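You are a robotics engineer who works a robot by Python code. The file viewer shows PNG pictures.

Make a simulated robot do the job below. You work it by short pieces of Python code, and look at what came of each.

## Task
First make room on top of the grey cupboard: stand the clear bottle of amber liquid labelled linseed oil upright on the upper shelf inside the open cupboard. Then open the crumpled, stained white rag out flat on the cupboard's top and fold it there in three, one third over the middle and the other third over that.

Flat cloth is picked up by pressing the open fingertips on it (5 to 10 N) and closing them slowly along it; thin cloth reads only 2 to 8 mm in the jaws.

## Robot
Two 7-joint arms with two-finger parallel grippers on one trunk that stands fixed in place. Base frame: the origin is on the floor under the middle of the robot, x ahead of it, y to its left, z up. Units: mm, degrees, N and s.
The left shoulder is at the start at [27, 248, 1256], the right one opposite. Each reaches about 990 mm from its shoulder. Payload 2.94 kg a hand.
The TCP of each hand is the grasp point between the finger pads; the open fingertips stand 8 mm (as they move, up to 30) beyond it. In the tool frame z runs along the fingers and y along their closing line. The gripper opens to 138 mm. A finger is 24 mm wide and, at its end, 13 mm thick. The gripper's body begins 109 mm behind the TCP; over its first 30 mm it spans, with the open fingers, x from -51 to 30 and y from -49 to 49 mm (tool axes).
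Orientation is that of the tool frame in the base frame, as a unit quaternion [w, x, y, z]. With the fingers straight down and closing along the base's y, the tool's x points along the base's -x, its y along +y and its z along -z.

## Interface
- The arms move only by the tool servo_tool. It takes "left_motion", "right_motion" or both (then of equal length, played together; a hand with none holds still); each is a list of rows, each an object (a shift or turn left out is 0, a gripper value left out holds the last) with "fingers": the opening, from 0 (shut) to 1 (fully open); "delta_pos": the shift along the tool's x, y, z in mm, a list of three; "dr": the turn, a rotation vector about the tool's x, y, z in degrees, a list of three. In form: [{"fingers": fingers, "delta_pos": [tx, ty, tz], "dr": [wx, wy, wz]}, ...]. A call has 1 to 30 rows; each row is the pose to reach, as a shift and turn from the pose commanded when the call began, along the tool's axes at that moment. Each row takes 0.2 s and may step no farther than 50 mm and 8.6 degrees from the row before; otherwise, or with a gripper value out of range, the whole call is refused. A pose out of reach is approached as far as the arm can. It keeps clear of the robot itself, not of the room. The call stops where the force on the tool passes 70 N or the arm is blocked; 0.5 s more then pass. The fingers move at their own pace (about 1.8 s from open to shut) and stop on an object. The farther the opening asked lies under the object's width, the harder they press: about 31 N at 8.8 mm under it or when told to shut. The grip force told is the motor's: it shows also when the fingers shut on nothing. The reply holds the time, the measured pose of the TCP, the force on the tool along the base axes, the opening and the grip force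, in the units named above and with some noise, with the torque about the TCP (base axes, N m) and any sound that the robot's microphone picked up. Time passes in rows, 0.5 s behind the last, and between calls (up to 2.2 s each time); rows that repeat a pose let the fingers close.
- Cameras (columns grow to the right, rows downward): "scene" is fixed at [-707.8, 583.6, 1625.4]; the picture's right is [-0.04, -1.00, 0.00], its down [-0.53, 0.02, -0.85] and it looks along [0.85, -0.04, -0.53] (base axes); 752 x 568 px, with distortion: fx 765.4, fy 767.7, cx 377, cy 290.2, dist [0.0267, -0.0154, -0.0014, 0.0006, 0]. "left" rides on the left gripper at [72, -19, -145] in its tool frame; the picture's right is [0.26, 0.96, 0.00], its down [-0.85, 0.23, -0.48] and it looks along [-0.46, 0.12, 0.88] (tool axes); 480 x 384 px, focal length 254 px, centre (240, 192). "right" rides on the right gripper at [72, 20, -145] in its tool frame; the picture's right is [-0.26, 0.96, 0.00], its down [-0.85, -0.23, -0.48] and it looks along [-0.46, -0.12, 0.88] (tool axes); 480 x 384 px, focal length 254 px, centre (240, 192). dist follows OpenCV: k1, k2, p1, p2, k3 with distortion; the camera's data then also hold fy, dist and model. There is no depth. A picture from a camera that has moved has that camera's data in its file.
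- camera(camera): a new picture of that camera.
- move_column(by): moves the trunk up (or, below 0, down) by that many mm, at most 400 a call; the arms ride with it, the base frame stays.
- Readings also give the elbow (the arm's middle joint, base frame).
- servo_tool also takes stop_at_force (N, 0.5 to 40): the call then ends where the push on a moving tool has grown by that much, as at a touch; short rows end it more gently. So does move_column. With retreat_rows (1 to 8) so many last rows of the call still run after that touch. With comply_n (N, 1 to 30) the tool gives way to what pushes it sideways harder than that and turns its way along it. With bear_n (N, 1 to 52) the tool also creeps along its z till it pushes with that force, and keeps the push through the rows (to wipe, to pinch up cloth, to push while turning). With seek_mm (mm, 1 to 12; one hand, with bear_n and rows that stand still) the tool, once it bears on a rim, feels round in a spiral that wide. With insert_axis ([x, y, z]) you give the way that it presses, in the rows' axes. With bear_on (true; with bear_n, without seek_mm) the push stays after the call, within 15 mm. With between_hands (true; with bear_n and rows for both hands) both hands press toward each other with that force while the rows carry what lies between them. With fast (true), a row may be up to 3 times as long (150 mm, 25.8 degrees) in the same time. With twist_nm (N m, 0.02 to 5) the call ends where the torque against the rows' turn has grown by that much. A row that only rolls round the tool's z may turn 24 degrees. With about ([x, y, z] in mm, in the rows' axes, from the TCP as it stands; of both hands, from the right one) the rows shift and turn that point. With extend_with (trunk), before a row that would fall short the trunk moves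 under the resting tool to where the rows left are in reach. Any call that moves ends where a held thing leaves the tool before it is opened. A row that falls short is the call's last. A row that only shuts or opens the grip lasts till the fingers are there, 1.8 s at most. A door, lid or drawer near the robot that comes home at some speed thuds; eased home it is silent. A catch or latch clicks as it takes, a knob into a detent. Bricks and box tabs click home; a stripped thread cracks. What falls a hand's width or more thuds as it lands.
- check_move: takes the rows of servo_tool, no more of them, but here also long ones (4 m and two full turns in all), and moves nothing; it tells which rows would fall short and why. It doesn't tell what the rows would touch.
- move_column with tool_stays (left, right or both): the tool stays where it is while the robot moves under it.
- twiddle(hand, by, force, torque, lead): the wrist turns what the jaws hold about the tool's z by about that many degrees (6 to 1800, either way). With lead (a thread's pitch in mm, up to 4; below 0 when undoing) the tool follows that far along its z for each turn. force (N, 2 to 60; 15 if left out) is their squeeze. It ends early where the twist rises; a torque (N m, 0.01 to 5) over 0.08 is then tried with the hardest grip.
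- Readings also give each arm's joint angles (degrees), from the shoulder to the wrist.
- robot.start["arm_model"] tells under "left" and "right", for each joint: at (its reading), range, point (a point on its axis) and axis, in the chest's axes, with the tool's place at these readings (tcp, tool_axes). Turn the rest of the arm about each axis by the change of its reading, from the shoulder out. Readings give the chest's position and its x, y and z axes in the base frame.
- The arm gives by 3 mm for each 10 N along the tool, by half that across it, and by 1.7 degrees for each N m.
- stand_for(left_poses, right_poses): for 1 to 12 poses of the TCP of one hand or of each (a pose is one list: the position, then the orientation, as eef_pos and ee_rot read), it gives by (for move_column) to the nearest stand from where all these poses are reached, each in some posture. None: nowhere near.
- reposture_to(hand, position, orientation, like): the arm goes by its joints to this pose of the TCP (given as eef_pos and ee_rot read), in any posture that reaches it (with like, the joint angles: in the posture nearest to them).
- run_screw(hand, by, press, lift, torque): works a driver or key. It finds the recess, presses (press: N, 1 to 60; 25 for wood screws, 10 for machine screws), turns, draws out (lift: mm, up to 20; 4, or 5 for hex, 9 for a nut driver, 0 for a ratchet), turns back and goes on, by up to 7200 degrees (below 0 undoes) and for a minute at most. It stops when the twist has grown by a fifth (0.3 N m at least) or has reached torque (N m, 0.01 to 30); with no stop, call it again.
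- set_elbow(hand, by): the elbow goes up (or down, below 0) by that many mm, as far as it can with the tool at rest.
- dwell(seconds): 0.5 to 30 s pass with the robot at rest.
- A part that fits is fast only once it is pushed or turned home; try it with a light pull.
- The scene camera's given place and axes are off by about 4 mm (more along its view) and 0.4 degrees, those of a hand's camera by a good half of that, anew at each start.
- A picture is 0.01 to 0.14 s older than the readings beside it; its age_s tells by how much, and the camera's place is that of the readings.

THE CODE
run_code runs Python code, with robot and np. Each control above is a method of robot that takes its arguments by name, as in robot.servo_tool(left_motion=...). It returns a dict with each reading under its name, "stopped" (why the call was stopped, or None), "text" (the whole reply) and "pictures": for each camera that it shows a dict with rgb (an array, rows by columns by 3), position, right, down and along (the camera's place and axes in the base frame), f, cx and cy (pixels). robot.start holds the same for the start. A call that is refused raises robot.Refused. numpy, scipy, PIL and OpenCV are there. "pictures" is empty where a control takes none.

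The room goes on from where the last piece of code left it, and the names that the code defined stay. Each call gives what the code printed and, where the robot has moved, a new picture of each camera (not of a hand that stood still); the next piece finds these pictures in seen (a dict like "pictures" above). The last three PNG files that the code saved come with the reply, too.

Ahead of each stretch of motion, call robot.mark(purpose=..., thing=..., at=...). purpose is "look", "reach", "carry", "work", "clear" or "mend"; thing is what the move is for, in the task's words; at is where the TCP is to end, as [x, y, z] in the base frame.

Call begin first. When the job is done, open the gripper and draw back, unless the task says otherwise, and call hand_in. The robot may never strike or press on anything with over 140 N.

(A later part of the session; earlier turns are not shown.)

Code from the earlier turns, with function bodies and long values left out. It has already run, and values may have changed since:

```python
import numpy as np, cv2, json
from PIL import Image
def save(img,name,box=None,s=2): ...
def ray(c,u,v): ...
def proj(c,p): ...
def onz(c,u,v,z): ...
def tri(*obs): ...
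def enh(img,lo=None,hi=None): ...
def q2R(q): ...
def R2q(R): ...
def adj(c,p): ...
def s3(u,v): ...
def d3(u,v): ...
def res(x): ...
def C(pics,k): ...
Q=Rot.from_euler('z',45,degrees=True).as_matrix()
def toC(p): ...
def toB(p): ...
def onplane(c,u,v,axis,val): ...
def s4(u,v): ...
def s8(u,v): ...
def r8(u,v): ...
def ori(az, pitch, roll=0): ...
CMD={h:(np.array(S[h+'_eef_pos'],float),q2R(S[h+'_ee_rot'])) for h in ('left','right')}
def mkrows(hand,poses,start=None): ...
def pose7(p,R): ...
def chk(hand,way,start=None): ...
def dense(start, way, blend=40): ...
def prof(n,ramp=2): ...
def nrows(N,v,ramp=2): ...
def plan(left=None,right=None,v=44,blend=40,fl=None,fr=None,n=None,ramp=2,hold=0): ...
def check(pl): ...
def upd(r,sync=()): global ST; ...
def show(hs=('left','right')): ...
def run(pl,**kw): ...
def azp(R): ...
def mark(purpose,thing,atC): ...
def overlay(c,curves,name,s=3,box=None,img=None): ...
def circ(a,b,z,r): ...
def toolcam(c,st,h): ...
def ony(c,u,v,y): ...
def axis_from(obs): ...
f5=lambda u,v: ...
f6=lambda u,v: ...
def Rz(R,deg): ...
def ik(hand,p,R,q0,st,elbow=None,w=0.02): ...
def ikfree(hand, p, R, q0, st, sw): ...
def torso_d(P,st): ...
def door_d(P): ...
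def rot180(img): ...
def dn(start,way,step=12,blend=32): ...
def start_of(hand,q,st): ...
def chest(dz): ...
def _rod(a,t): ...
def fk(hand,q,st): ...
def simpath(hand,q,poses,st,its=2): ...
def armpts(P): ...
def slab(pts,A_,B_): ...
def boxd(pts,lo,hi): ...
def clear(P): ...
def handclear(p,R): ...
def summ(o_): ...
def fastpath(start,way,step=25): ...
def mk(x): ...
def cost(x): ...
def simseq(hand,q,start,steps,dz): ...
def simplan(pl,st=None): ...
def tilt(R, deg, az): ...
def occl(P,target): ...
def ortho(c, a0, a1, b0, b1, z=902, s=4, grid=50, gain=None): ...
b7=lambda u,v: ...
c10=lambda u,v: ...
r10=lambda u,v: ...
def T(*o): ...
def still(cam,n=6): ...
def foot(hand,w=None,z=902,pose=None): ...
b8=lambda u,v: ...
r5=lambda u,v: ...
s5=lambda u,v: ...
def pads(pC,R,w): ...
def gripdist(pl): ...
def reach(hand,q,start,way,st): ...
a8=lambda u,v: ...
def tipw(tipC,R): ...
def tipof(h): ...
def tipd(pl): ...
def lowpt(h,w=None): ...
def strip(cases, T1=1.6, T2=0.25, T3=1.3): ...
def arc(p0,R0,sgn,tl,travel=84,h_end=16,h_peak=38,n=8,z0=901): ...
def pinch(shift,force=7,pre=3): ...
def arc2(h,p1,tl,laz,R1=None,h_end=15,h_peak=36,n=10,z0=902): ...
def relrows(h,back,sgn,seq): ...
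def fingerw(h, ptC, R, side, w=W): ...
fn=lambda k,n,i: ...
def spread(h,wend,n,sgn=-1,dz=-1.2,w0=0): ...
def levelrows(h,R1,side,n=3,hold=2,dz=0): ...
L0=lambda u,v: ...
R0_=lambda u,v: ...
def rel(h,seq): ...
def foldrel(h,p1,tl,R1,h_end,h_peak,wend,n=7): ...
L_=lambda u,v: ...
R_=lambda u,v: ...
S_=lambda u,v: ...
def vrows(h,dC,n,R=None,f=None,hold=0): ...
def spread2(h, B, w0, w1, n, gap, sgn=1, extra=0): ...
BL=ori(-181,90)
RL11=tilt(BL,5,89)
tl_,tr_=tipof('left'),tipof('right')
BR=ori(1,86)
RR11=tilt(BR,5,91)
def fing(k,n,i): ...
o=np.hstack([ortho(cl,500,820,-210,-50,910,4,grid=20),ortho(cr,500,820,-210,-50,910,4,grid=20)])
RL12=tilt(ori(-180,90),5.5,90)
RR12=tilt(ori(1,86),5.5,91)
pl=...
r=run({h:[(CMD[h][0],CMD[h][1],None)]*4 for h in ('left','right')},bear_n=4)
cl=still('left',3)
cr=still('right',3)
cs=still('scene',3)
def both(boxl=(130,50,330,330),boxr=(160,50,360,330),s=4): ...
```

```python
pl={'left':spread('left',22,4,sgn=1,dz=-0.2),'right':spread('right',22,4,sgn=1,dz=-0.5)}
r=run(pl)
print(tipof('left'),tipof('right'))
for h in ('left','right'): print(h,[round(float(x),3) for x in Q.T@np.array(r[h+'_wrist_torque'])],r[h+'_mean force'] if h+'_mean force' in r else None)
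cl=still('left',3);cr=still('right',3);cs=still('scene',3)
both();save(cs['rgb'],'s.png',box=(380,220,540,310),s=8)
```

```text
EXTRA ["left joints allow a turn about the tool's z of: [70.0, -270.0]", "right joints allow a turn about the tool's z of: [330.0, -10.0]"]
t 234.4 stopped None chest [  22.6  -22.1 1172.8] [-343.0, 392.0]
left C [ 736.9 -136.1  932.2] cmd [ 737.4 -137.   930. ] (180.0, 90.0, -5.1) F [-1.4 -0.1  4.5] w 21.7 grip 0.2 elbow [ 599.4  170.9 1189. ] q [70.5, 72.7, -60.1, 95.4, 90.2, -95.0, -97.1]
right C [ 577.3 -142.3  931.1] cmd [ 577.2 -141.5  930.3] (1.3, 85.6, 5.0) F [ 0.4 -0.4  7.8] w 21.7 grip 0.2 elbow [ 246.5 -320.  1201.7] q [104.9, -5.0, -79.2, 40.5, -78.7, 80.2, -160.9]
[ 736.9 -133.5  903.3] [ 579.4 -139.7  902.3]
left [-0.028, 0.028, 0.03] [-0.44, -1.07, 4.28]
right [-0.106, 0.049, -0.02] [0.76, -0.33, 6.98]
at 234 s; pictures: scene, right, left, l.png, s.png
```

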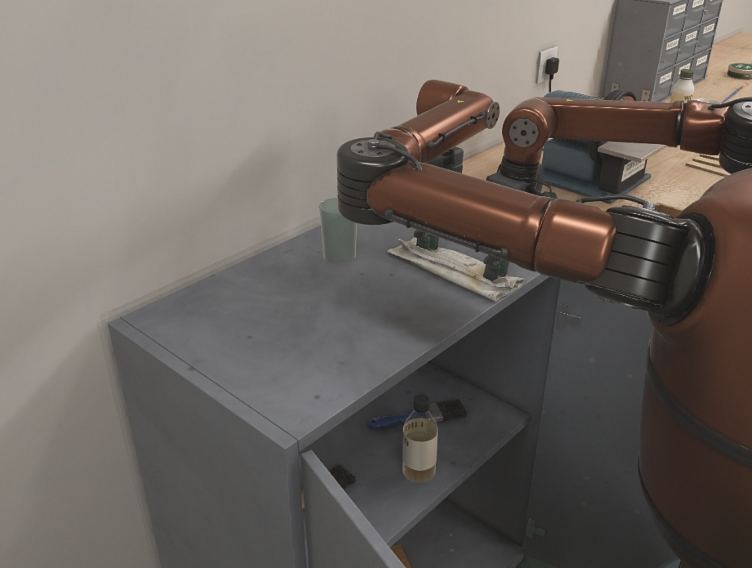

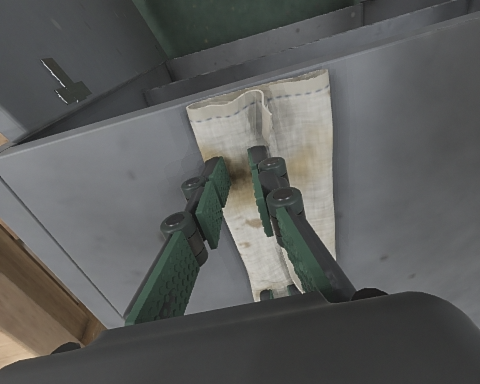

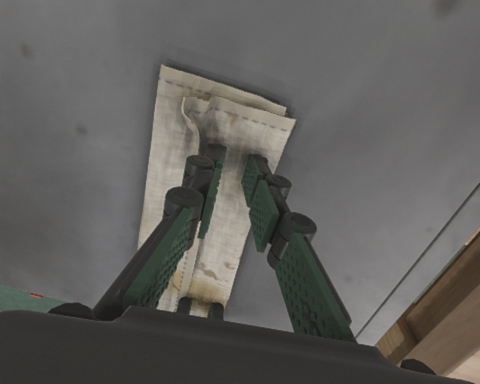

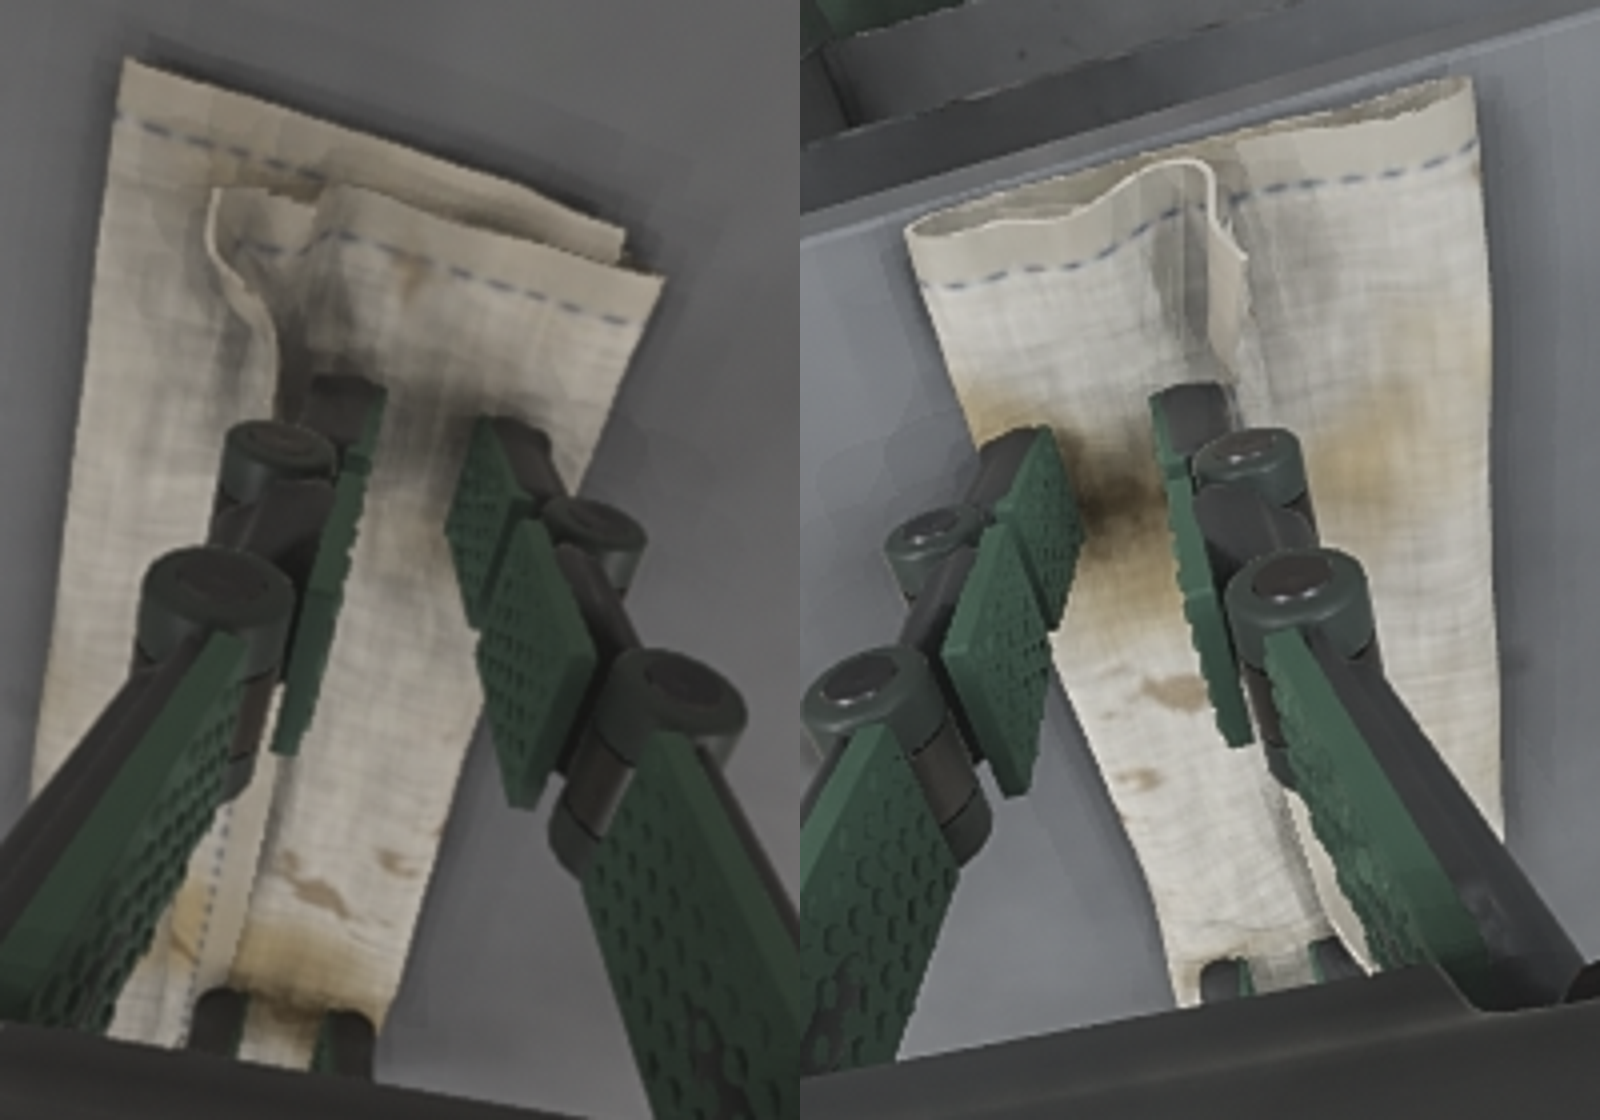

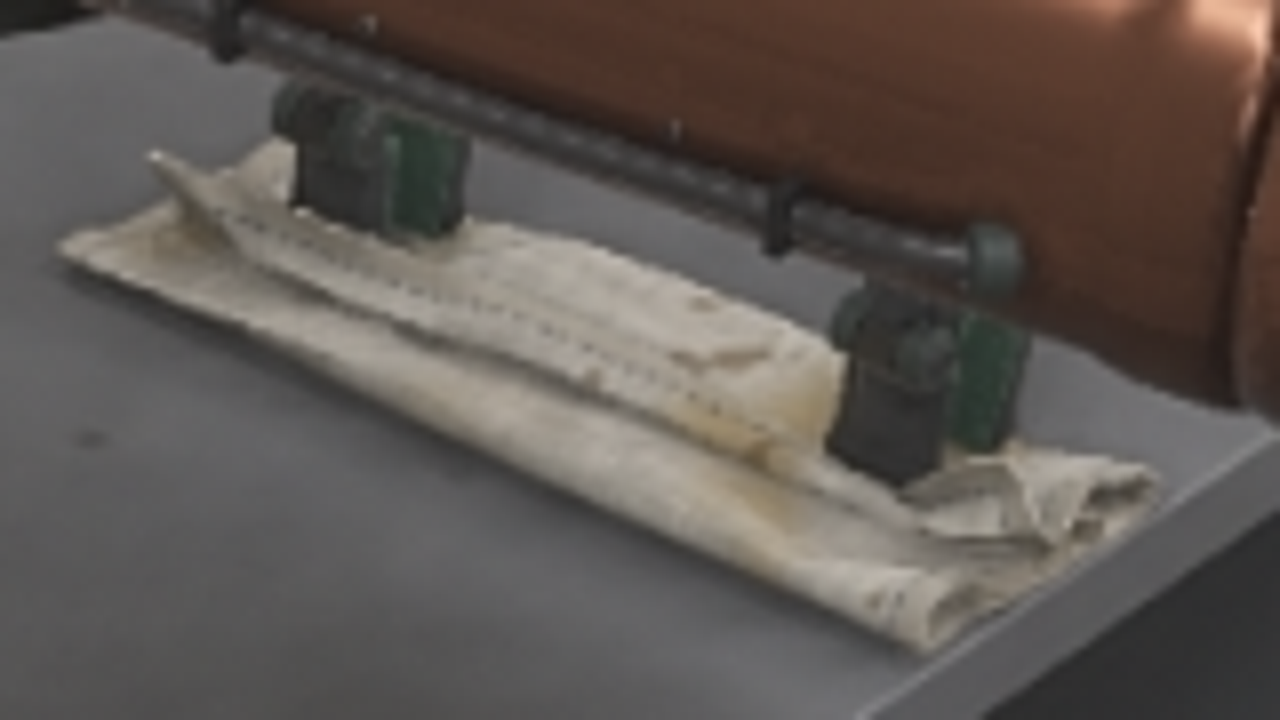

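```python
cr=still('right',8);cs=still('scene',10);cl=still('left',8)
save(enh(cr['rgb'],40,220),'r.png',box=(225,80,305,170),s=12)
save(enh(cs['rgb'],30,210),'s.png',box=(465,255,530,305),s=18)
save(enh(cl['rgb'],30,200),'l.png',box=(160,255,235,325),s=14)
```

```text
at 234 s; pictures: r.png, s.png, l.png
```

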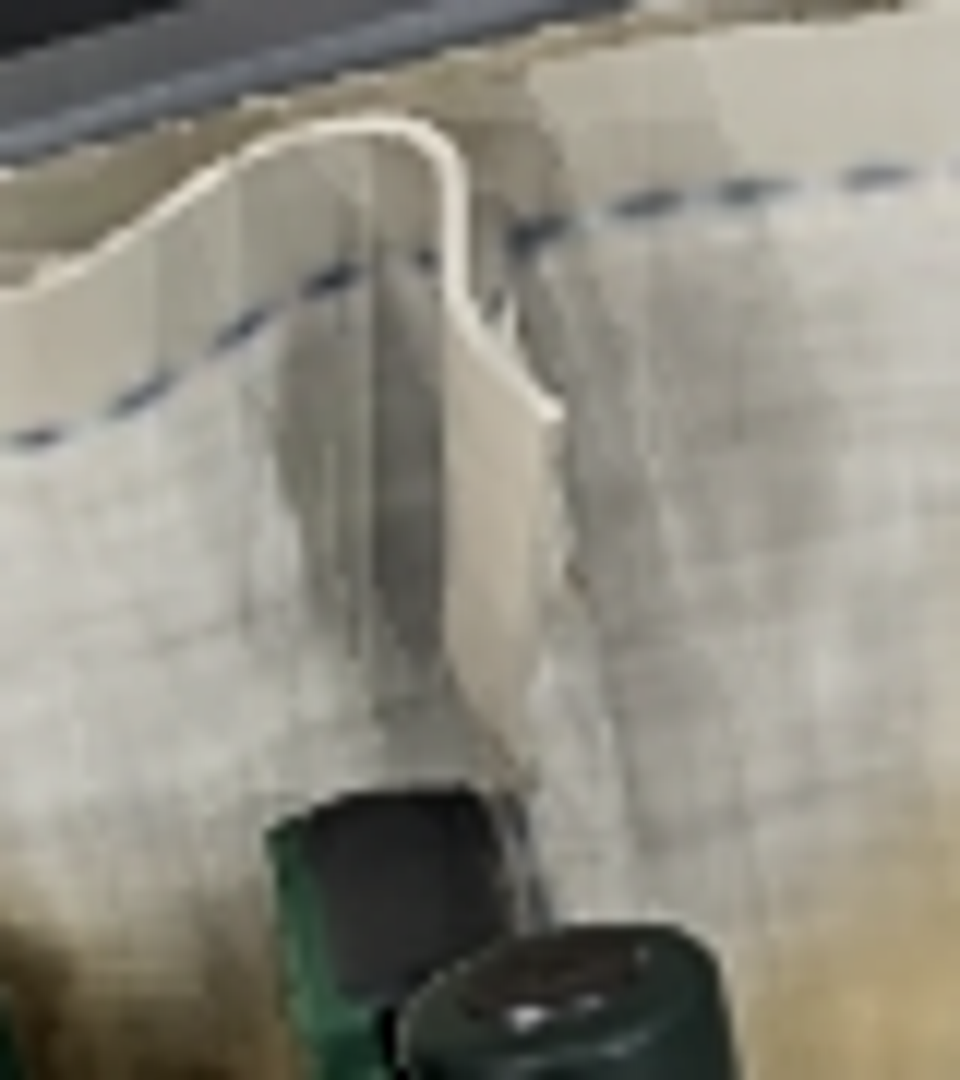

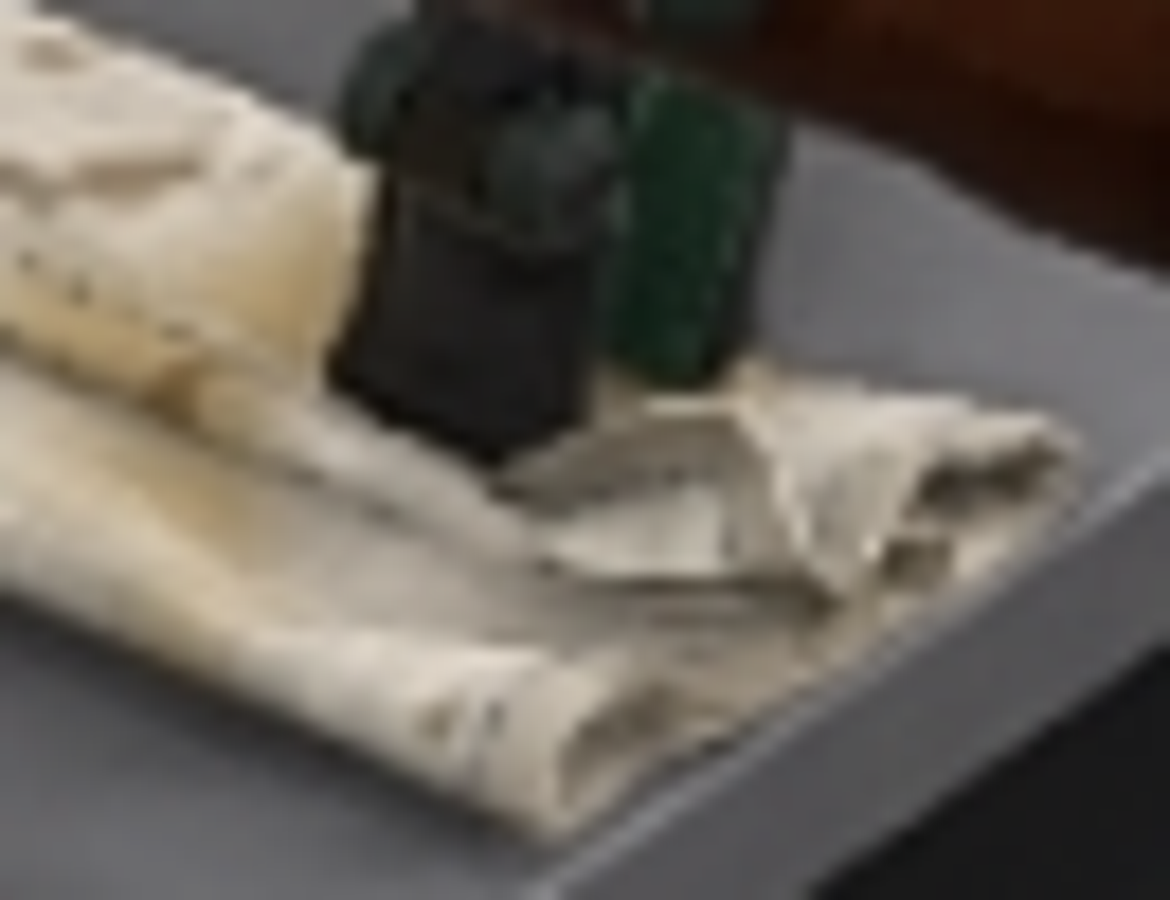

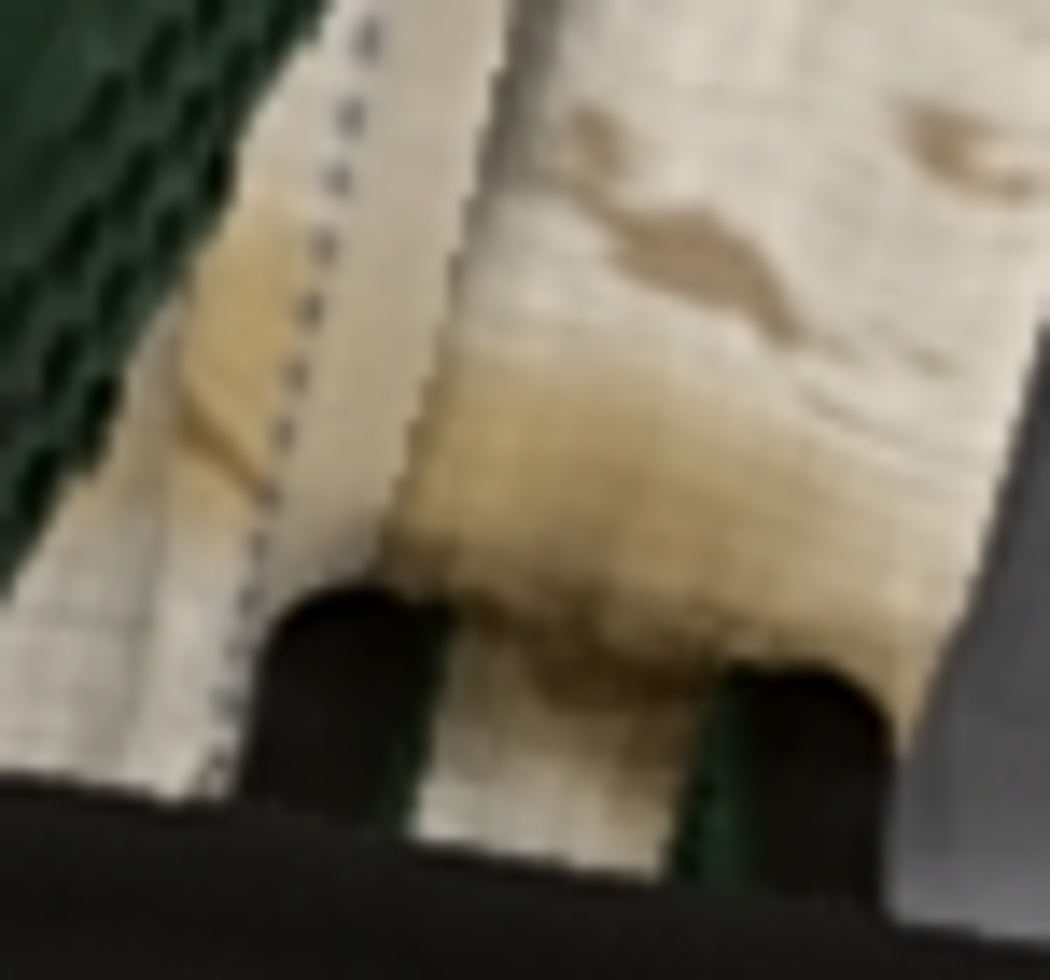

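```python
pl={'left':spread2('left',None,22,48,5,3.2,extra=0.0),'right':spread2('right',None,22,47,5,2.8,extra=0.5)}
r=run(pl)
print(tipof('left'),tipof('right'))
for h in ('left','right'): print(h,[round(float(x),3) for x in Q.T@np.array(r[h+'_wrist_torque'])],r[h+'_mean force'] if h+'_mean force' in r else None)
cl=still('left',3);cr=still('right',3);cs=still('scene',3)
both();save(cs['rgb'],'s.png',box=(380,220,540,310),s=8)
o=np.hstack([ortho(cl,500,820,-210,-50,908,4,grid=20),ortho(cr,500,820,-210,-50,908,4,grid=20)]);Image.fromarray(o).save('o.png')
```

```text
EXTRA ["left joints allow a turn about the tool's z of: [70.0, -270.0]", "right joints allow a turn about the tool's z of: [330.0, -10.0]"]
t 236.2 stopped None chest [  22.3  -22.1 1172.8] [-343.0, 392.0]
left C [ 736.9 -124.2  931.9] cmd [ 737.4 -122.8  929.2] (-179.7, 90.0, -2.9) F [ 0.8 -0.2  6.2] w 46.2 grip 0.4 elbow [ 593.9  191.4 1193.6] q [68.4, 75.9, -58.7, 98.1, 91.1, -92.2, -97.5]
right C [ 576.4 -127.3  932.4] cmd [ 577.  -127.5  929.7] (1.2, 85.7, 2.7) F [-0.5 -1.3  7. ] w 47.7 grip 0.0 elbow [ 250.  -303.8 1205.2] q [106.6, -7.2, -80.0, 39.4, -79.4, 80.7, -159.2]
[ 736.9 -122.7  902.9] [ 578.5 -126.   903.5]
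left [-0.198, 0.014, 0.02] [0.74, -0.49, 6.15]
right [-0.085, 0.071, -0.01] [0.89, -1.03, 7.41]
at 236 s; pictures: scene, right, left, l.png, s.png, o.png
```

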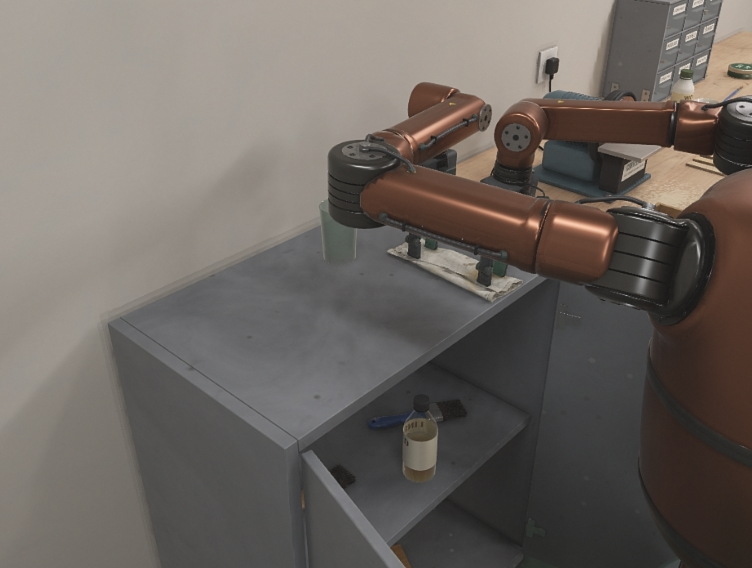

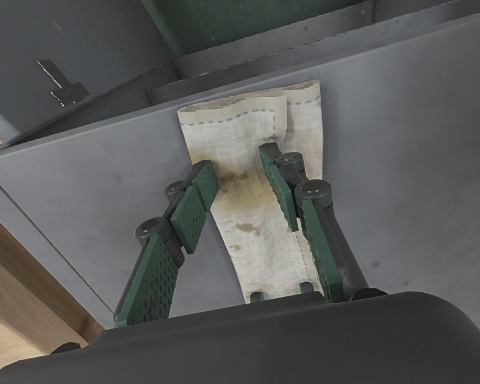

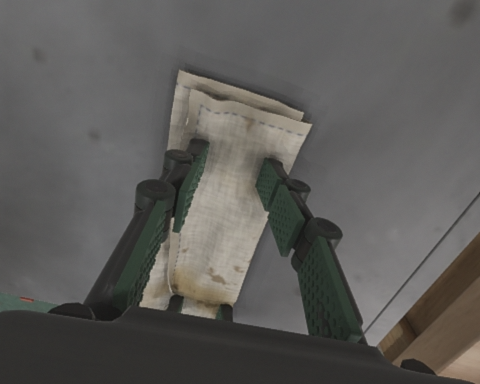

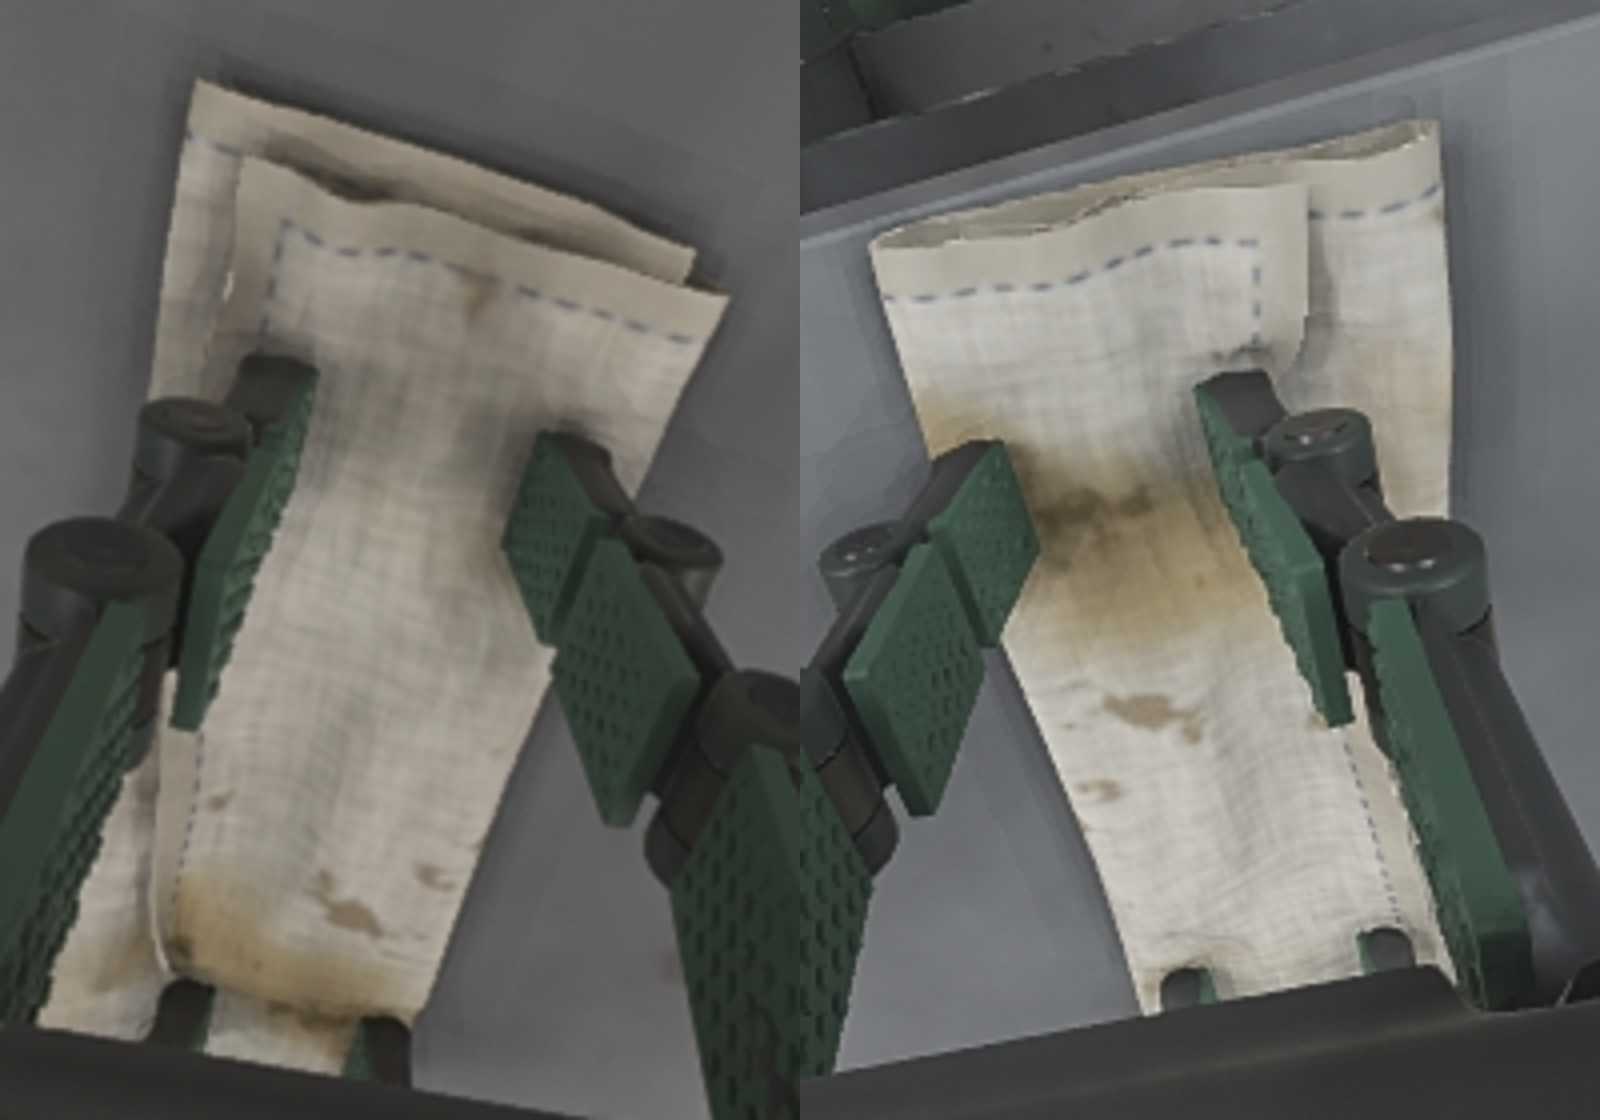

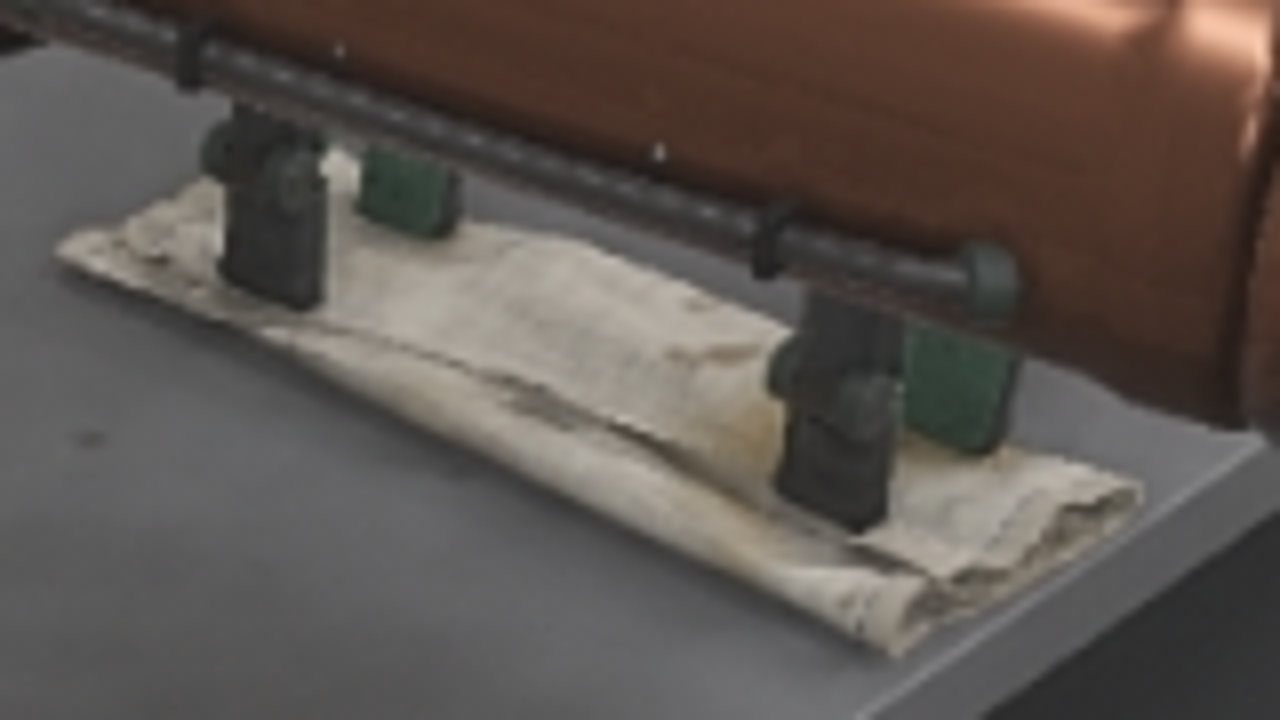

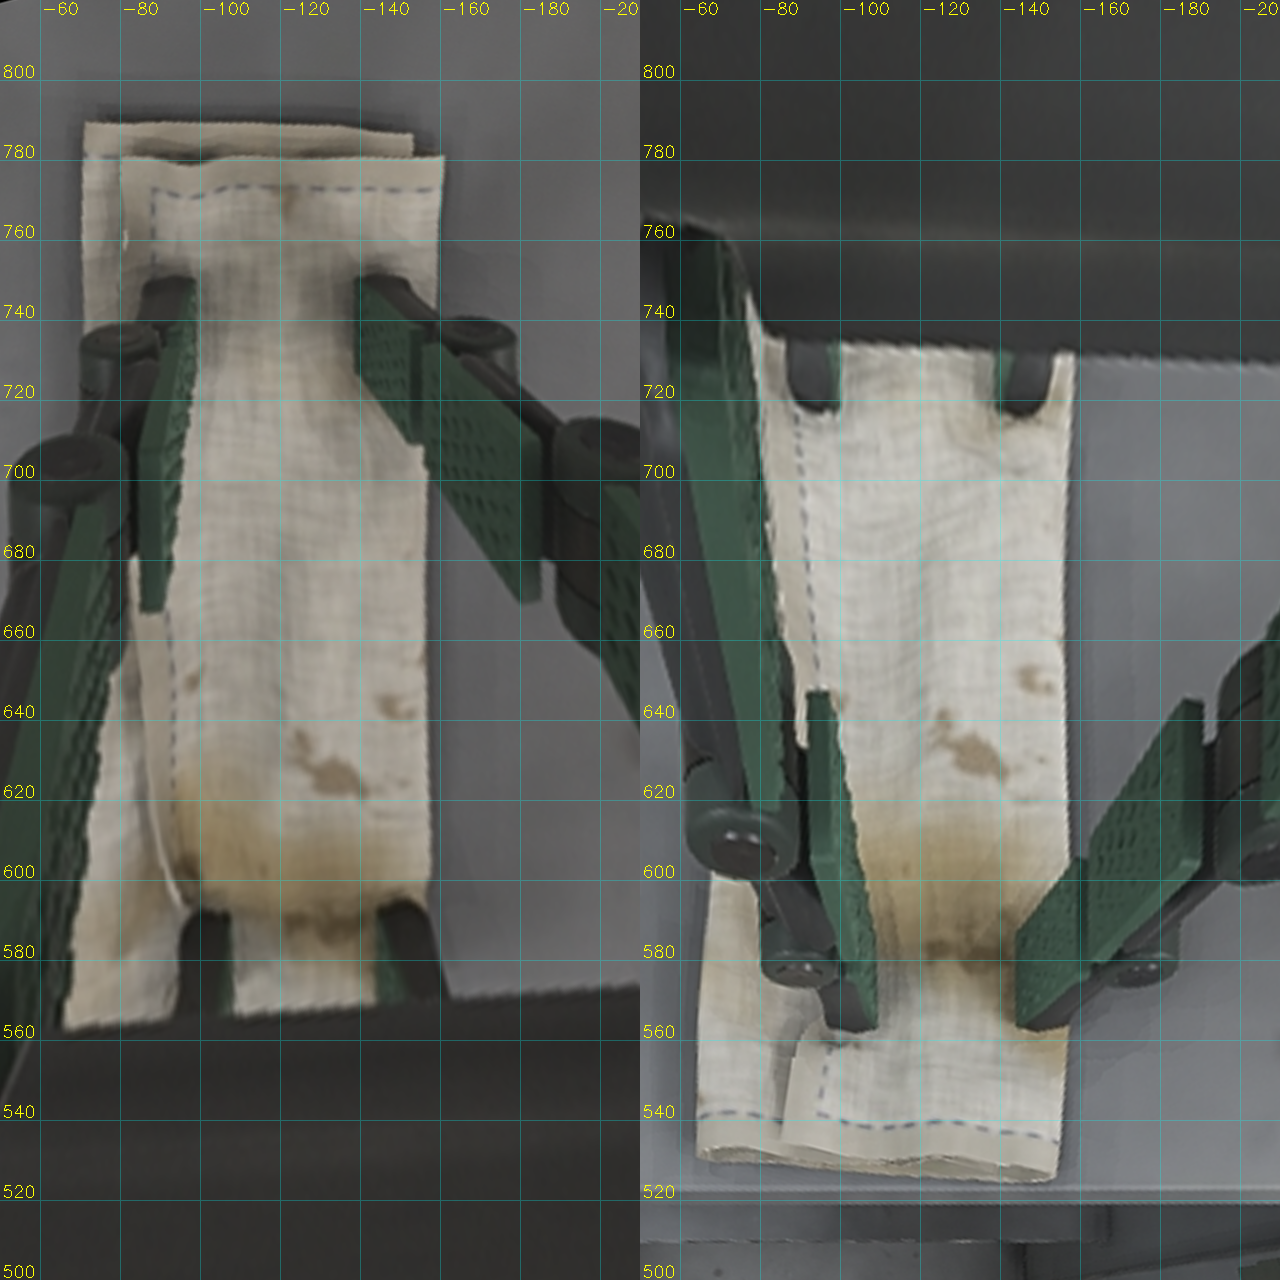

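```python
pl={'right':spread2('right',None,47,61,3,3.0,extra=0.6)}
r=run(pl)
print(tipof('left'),tipof('right'))
for h in ('left','right'): print(h,[round(float(x),3) for x in Q.T@np.array(r[h+'_wrist_torque'])],r[h+'_mean force'] if h+'_mean force' in r else None)
cl=still('left',3);cr=still('right',3);cs=still('scene',3)
both();save(cs['rgb'],'s.png',box=(380,220,540,310),s=8)
o=np.hstack([ortho(cl,500,820,-210,-50,908,4,grid=20),ortho(cr,500,820,-210,-50,908,4,grid=20)]);Image.fromarray(o).save('o.png')
```

```text
EXTRA ["right joints allow a turn about the tool's z of: [330.0, -10.0]"]
t 237.3 stopped None chest [  22.5  -22.2 1172.8] [-343.0, 392.0]
right C [ 577.6 -121.5  930.1] cmd [ 576.9 -120.3  929.7] (1.0, 85.7, 2.3) F [-0.9 -1.6  5.2] w 62.1 grip 0.1 elbow [ 251.2 -293.5 1207.4] q [107.0, -8.2, -80.1, 38.8, -79.5, 80.7, -158.7]
[ 736.9 -122.9  902.8] [ 579.7 -120.3  901.2]
left [-0.148, 0.007, 0.03] [1.0, -0.14, 7.12]
right [-0.092, 0.092, -0.04] [0.32, -0.44, 5.36]
at 237 s; pictures: scene, right, l.png, s.png, o.png
```

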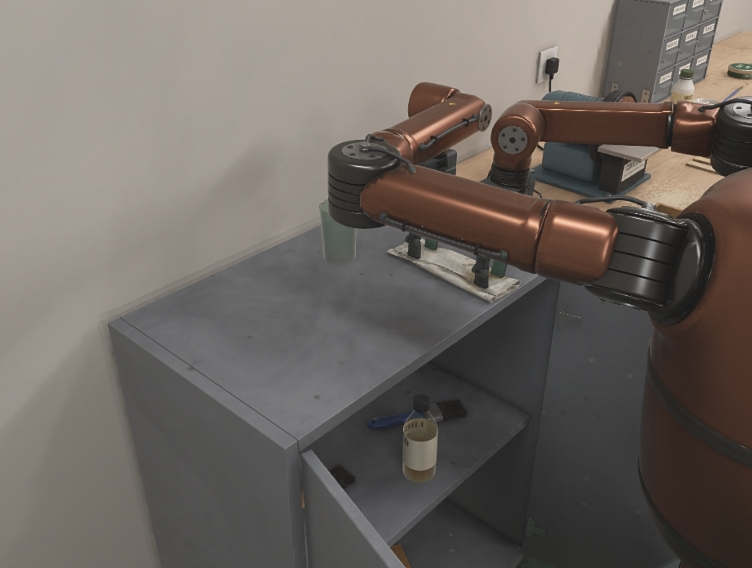

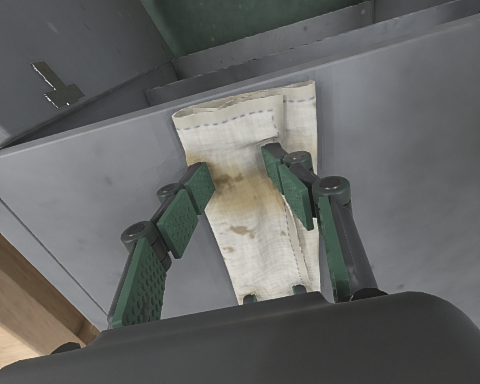

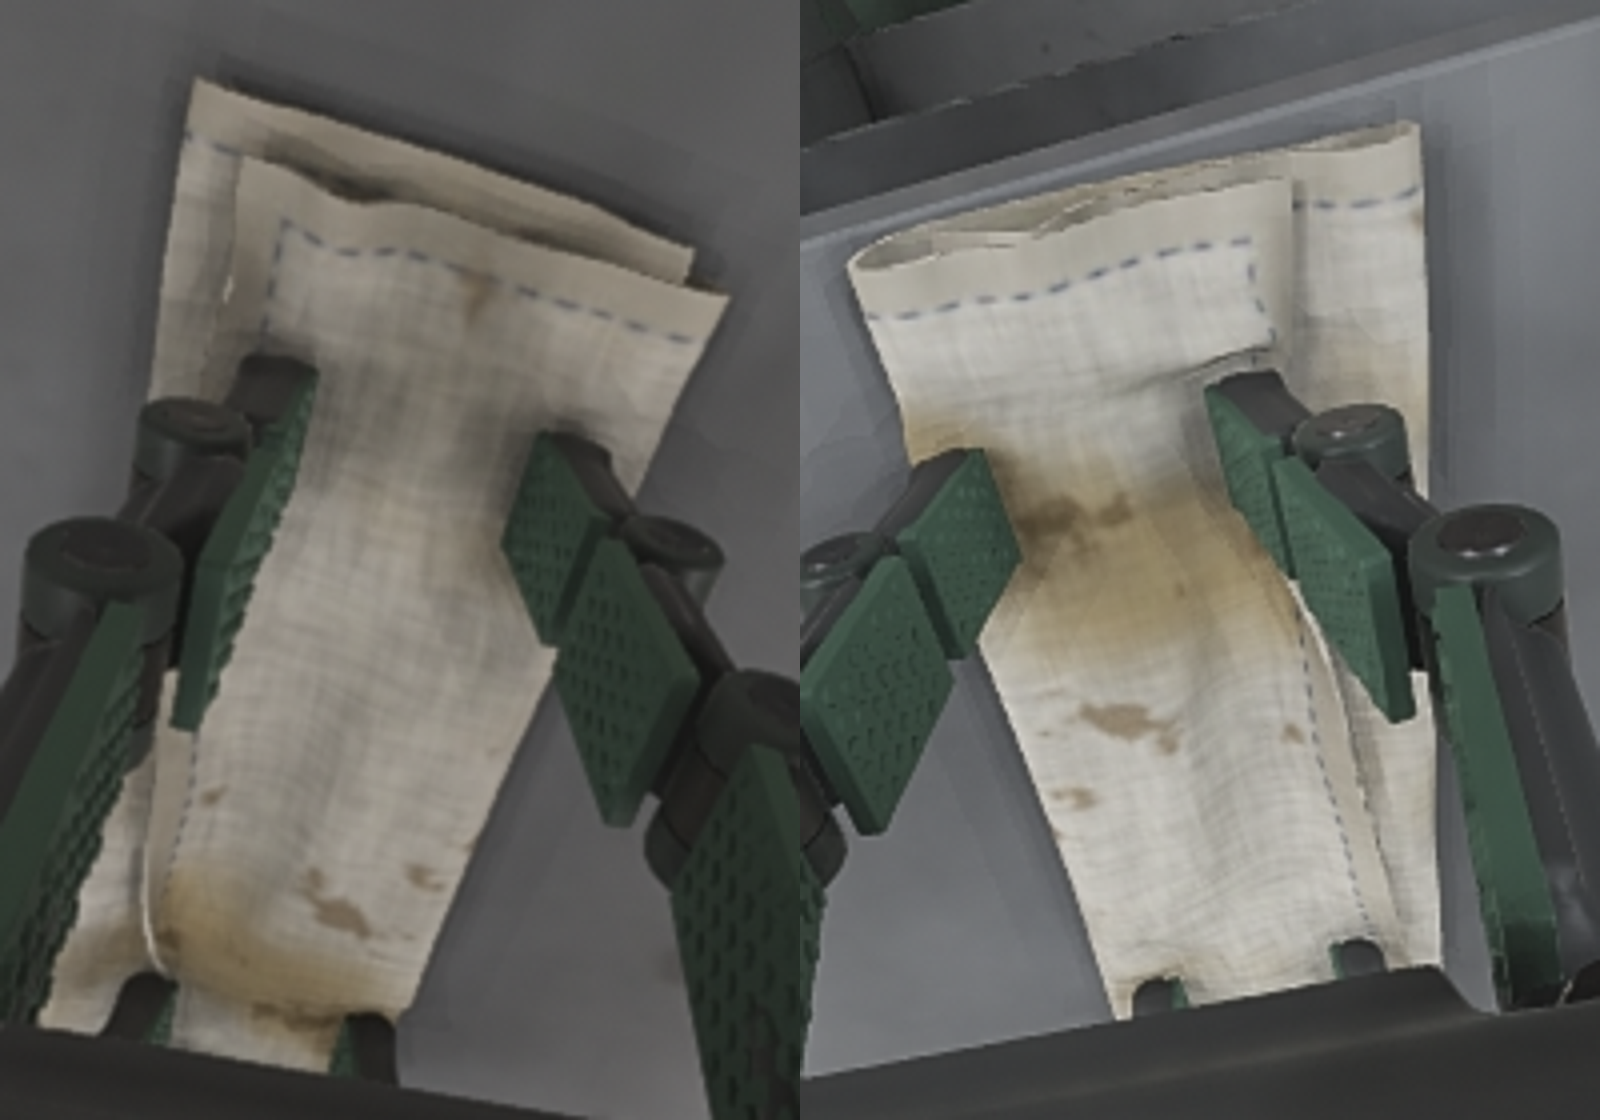

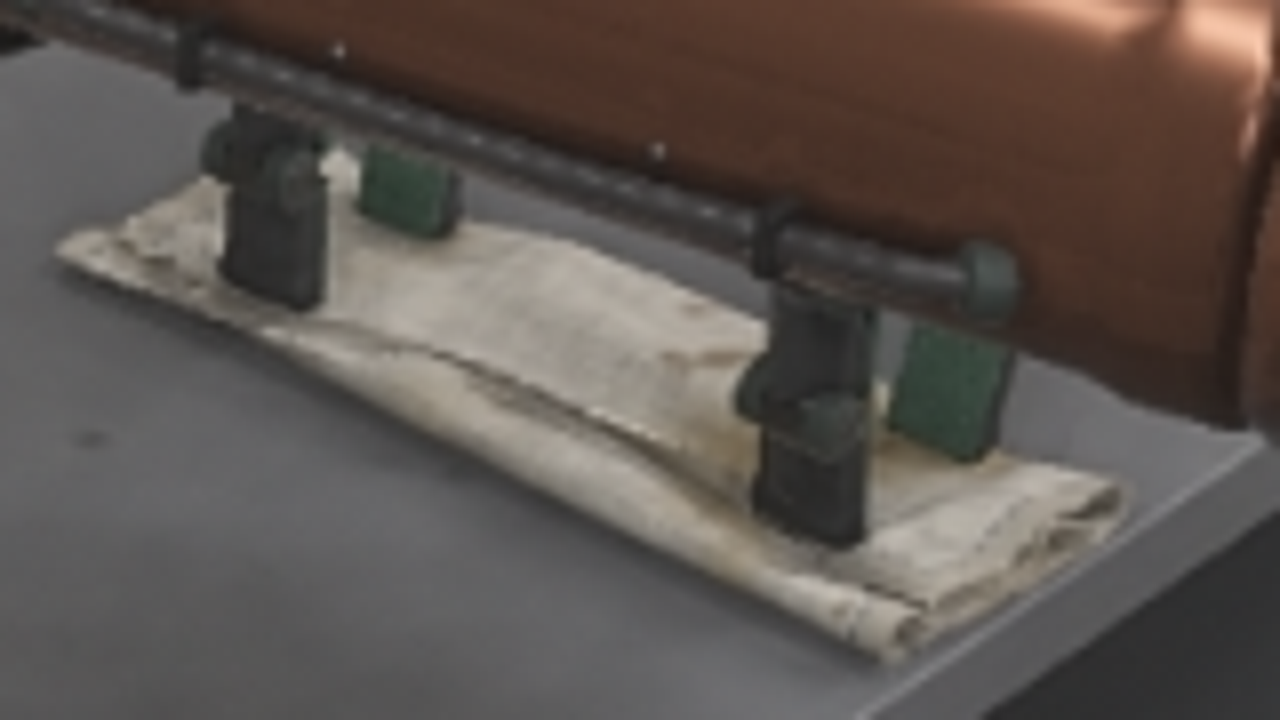

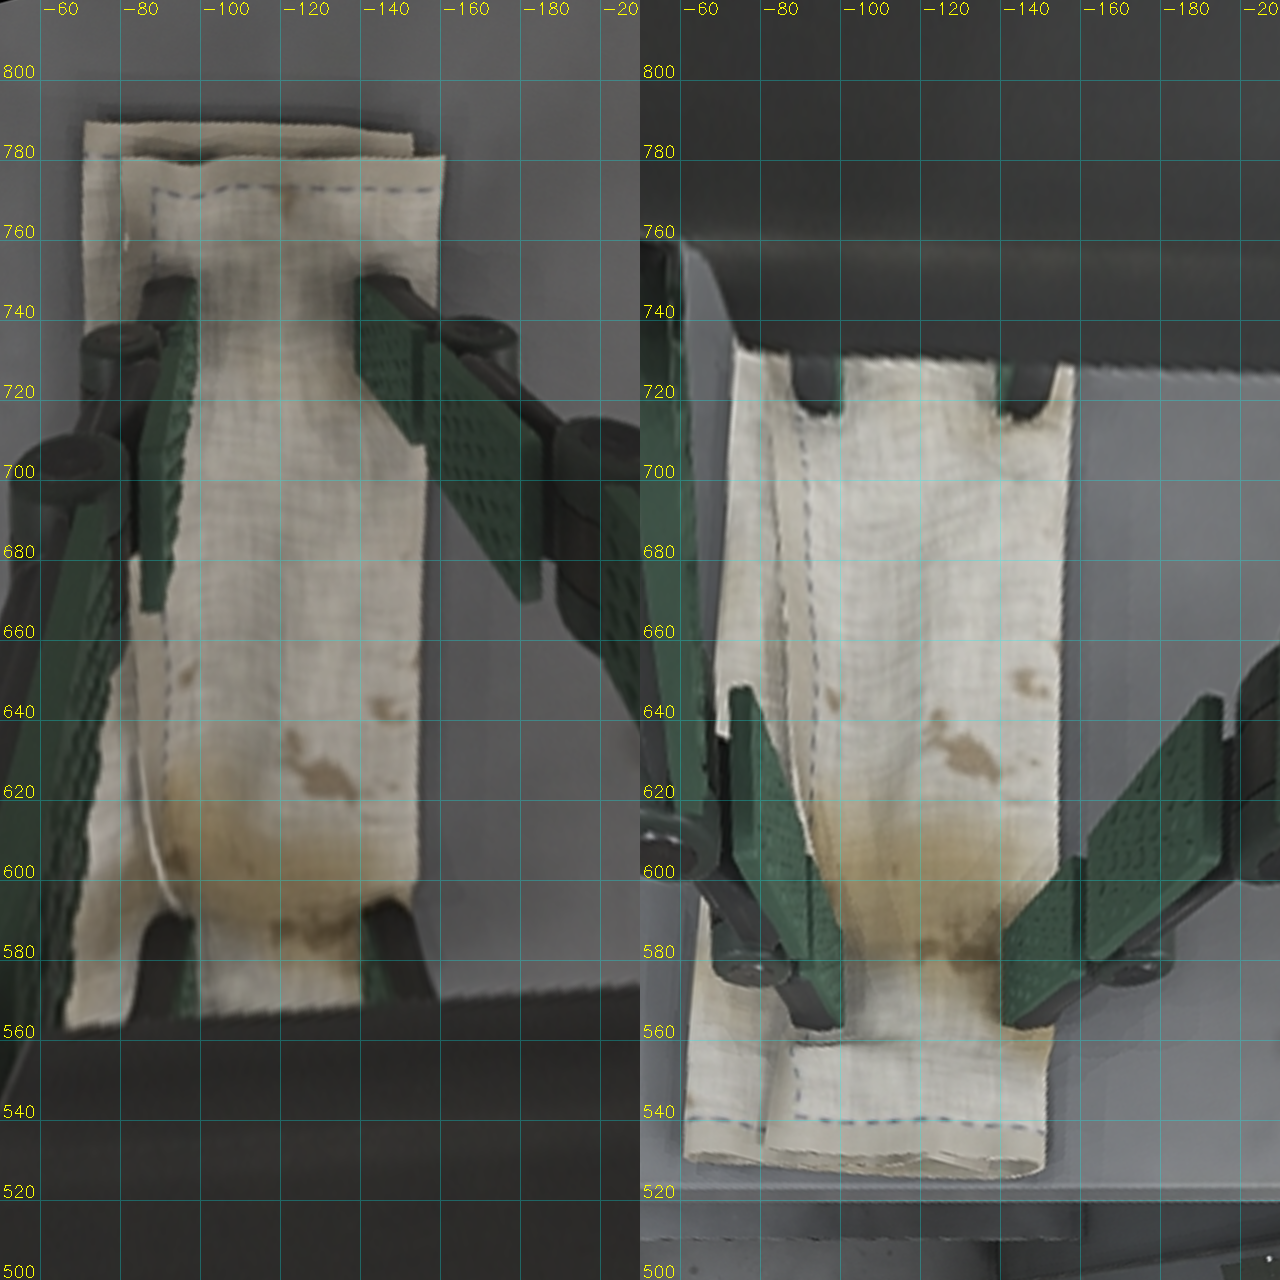

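```python
mark('mend','rag: lay the raised edge of the top third flat',toC(CMD['right'][0])+[0,0,28])
p0,R0=CMD['right']
r=run({'right':[(p0+np.array([0,0,dz]),R0,None) for dz in (4,11,20,28)]})
upd({},['right'])
print(tipof('left'),tipof('right'))
cl=still('left',4);cr=still('right',4);cs=still('scene',4)
both();save(cs['rgb'],'s.png',box=(380,220,540,310),s=8)
o=np.hstack([ortho(cl,500,820,-210,-50,908,4,grid=20),ortho(cr,500,820,-210,-50,908,4,grid=20)]);Image.fromarray(o).save('o.png')
```

```text
EXTRA ["right joints allow a turn about the tool's z of: [330.0, -10.0]"]
t 238.7 stopped None chest [  22.9  -22.2 1172.8] [-343.0, 392.0]
right C [ 576.1 -119.   955.3] cmd [ 576.9 -120.3  957.7] (1.1, 85.7, 2.5) F [-0.3 -0.8 -0.9] w 61.3 grip 0.1 elbow [ 249.9 -293.4 1219.9] q [109.0, -7.2, -78.8, 39.4, -78.5, 82.4, -158.4]
[ 737.1 -123.   902.7] [ 578.2 -117.7  926.4]
at 239 s; pictures: scene, right, l.png, s.png, o.png
```

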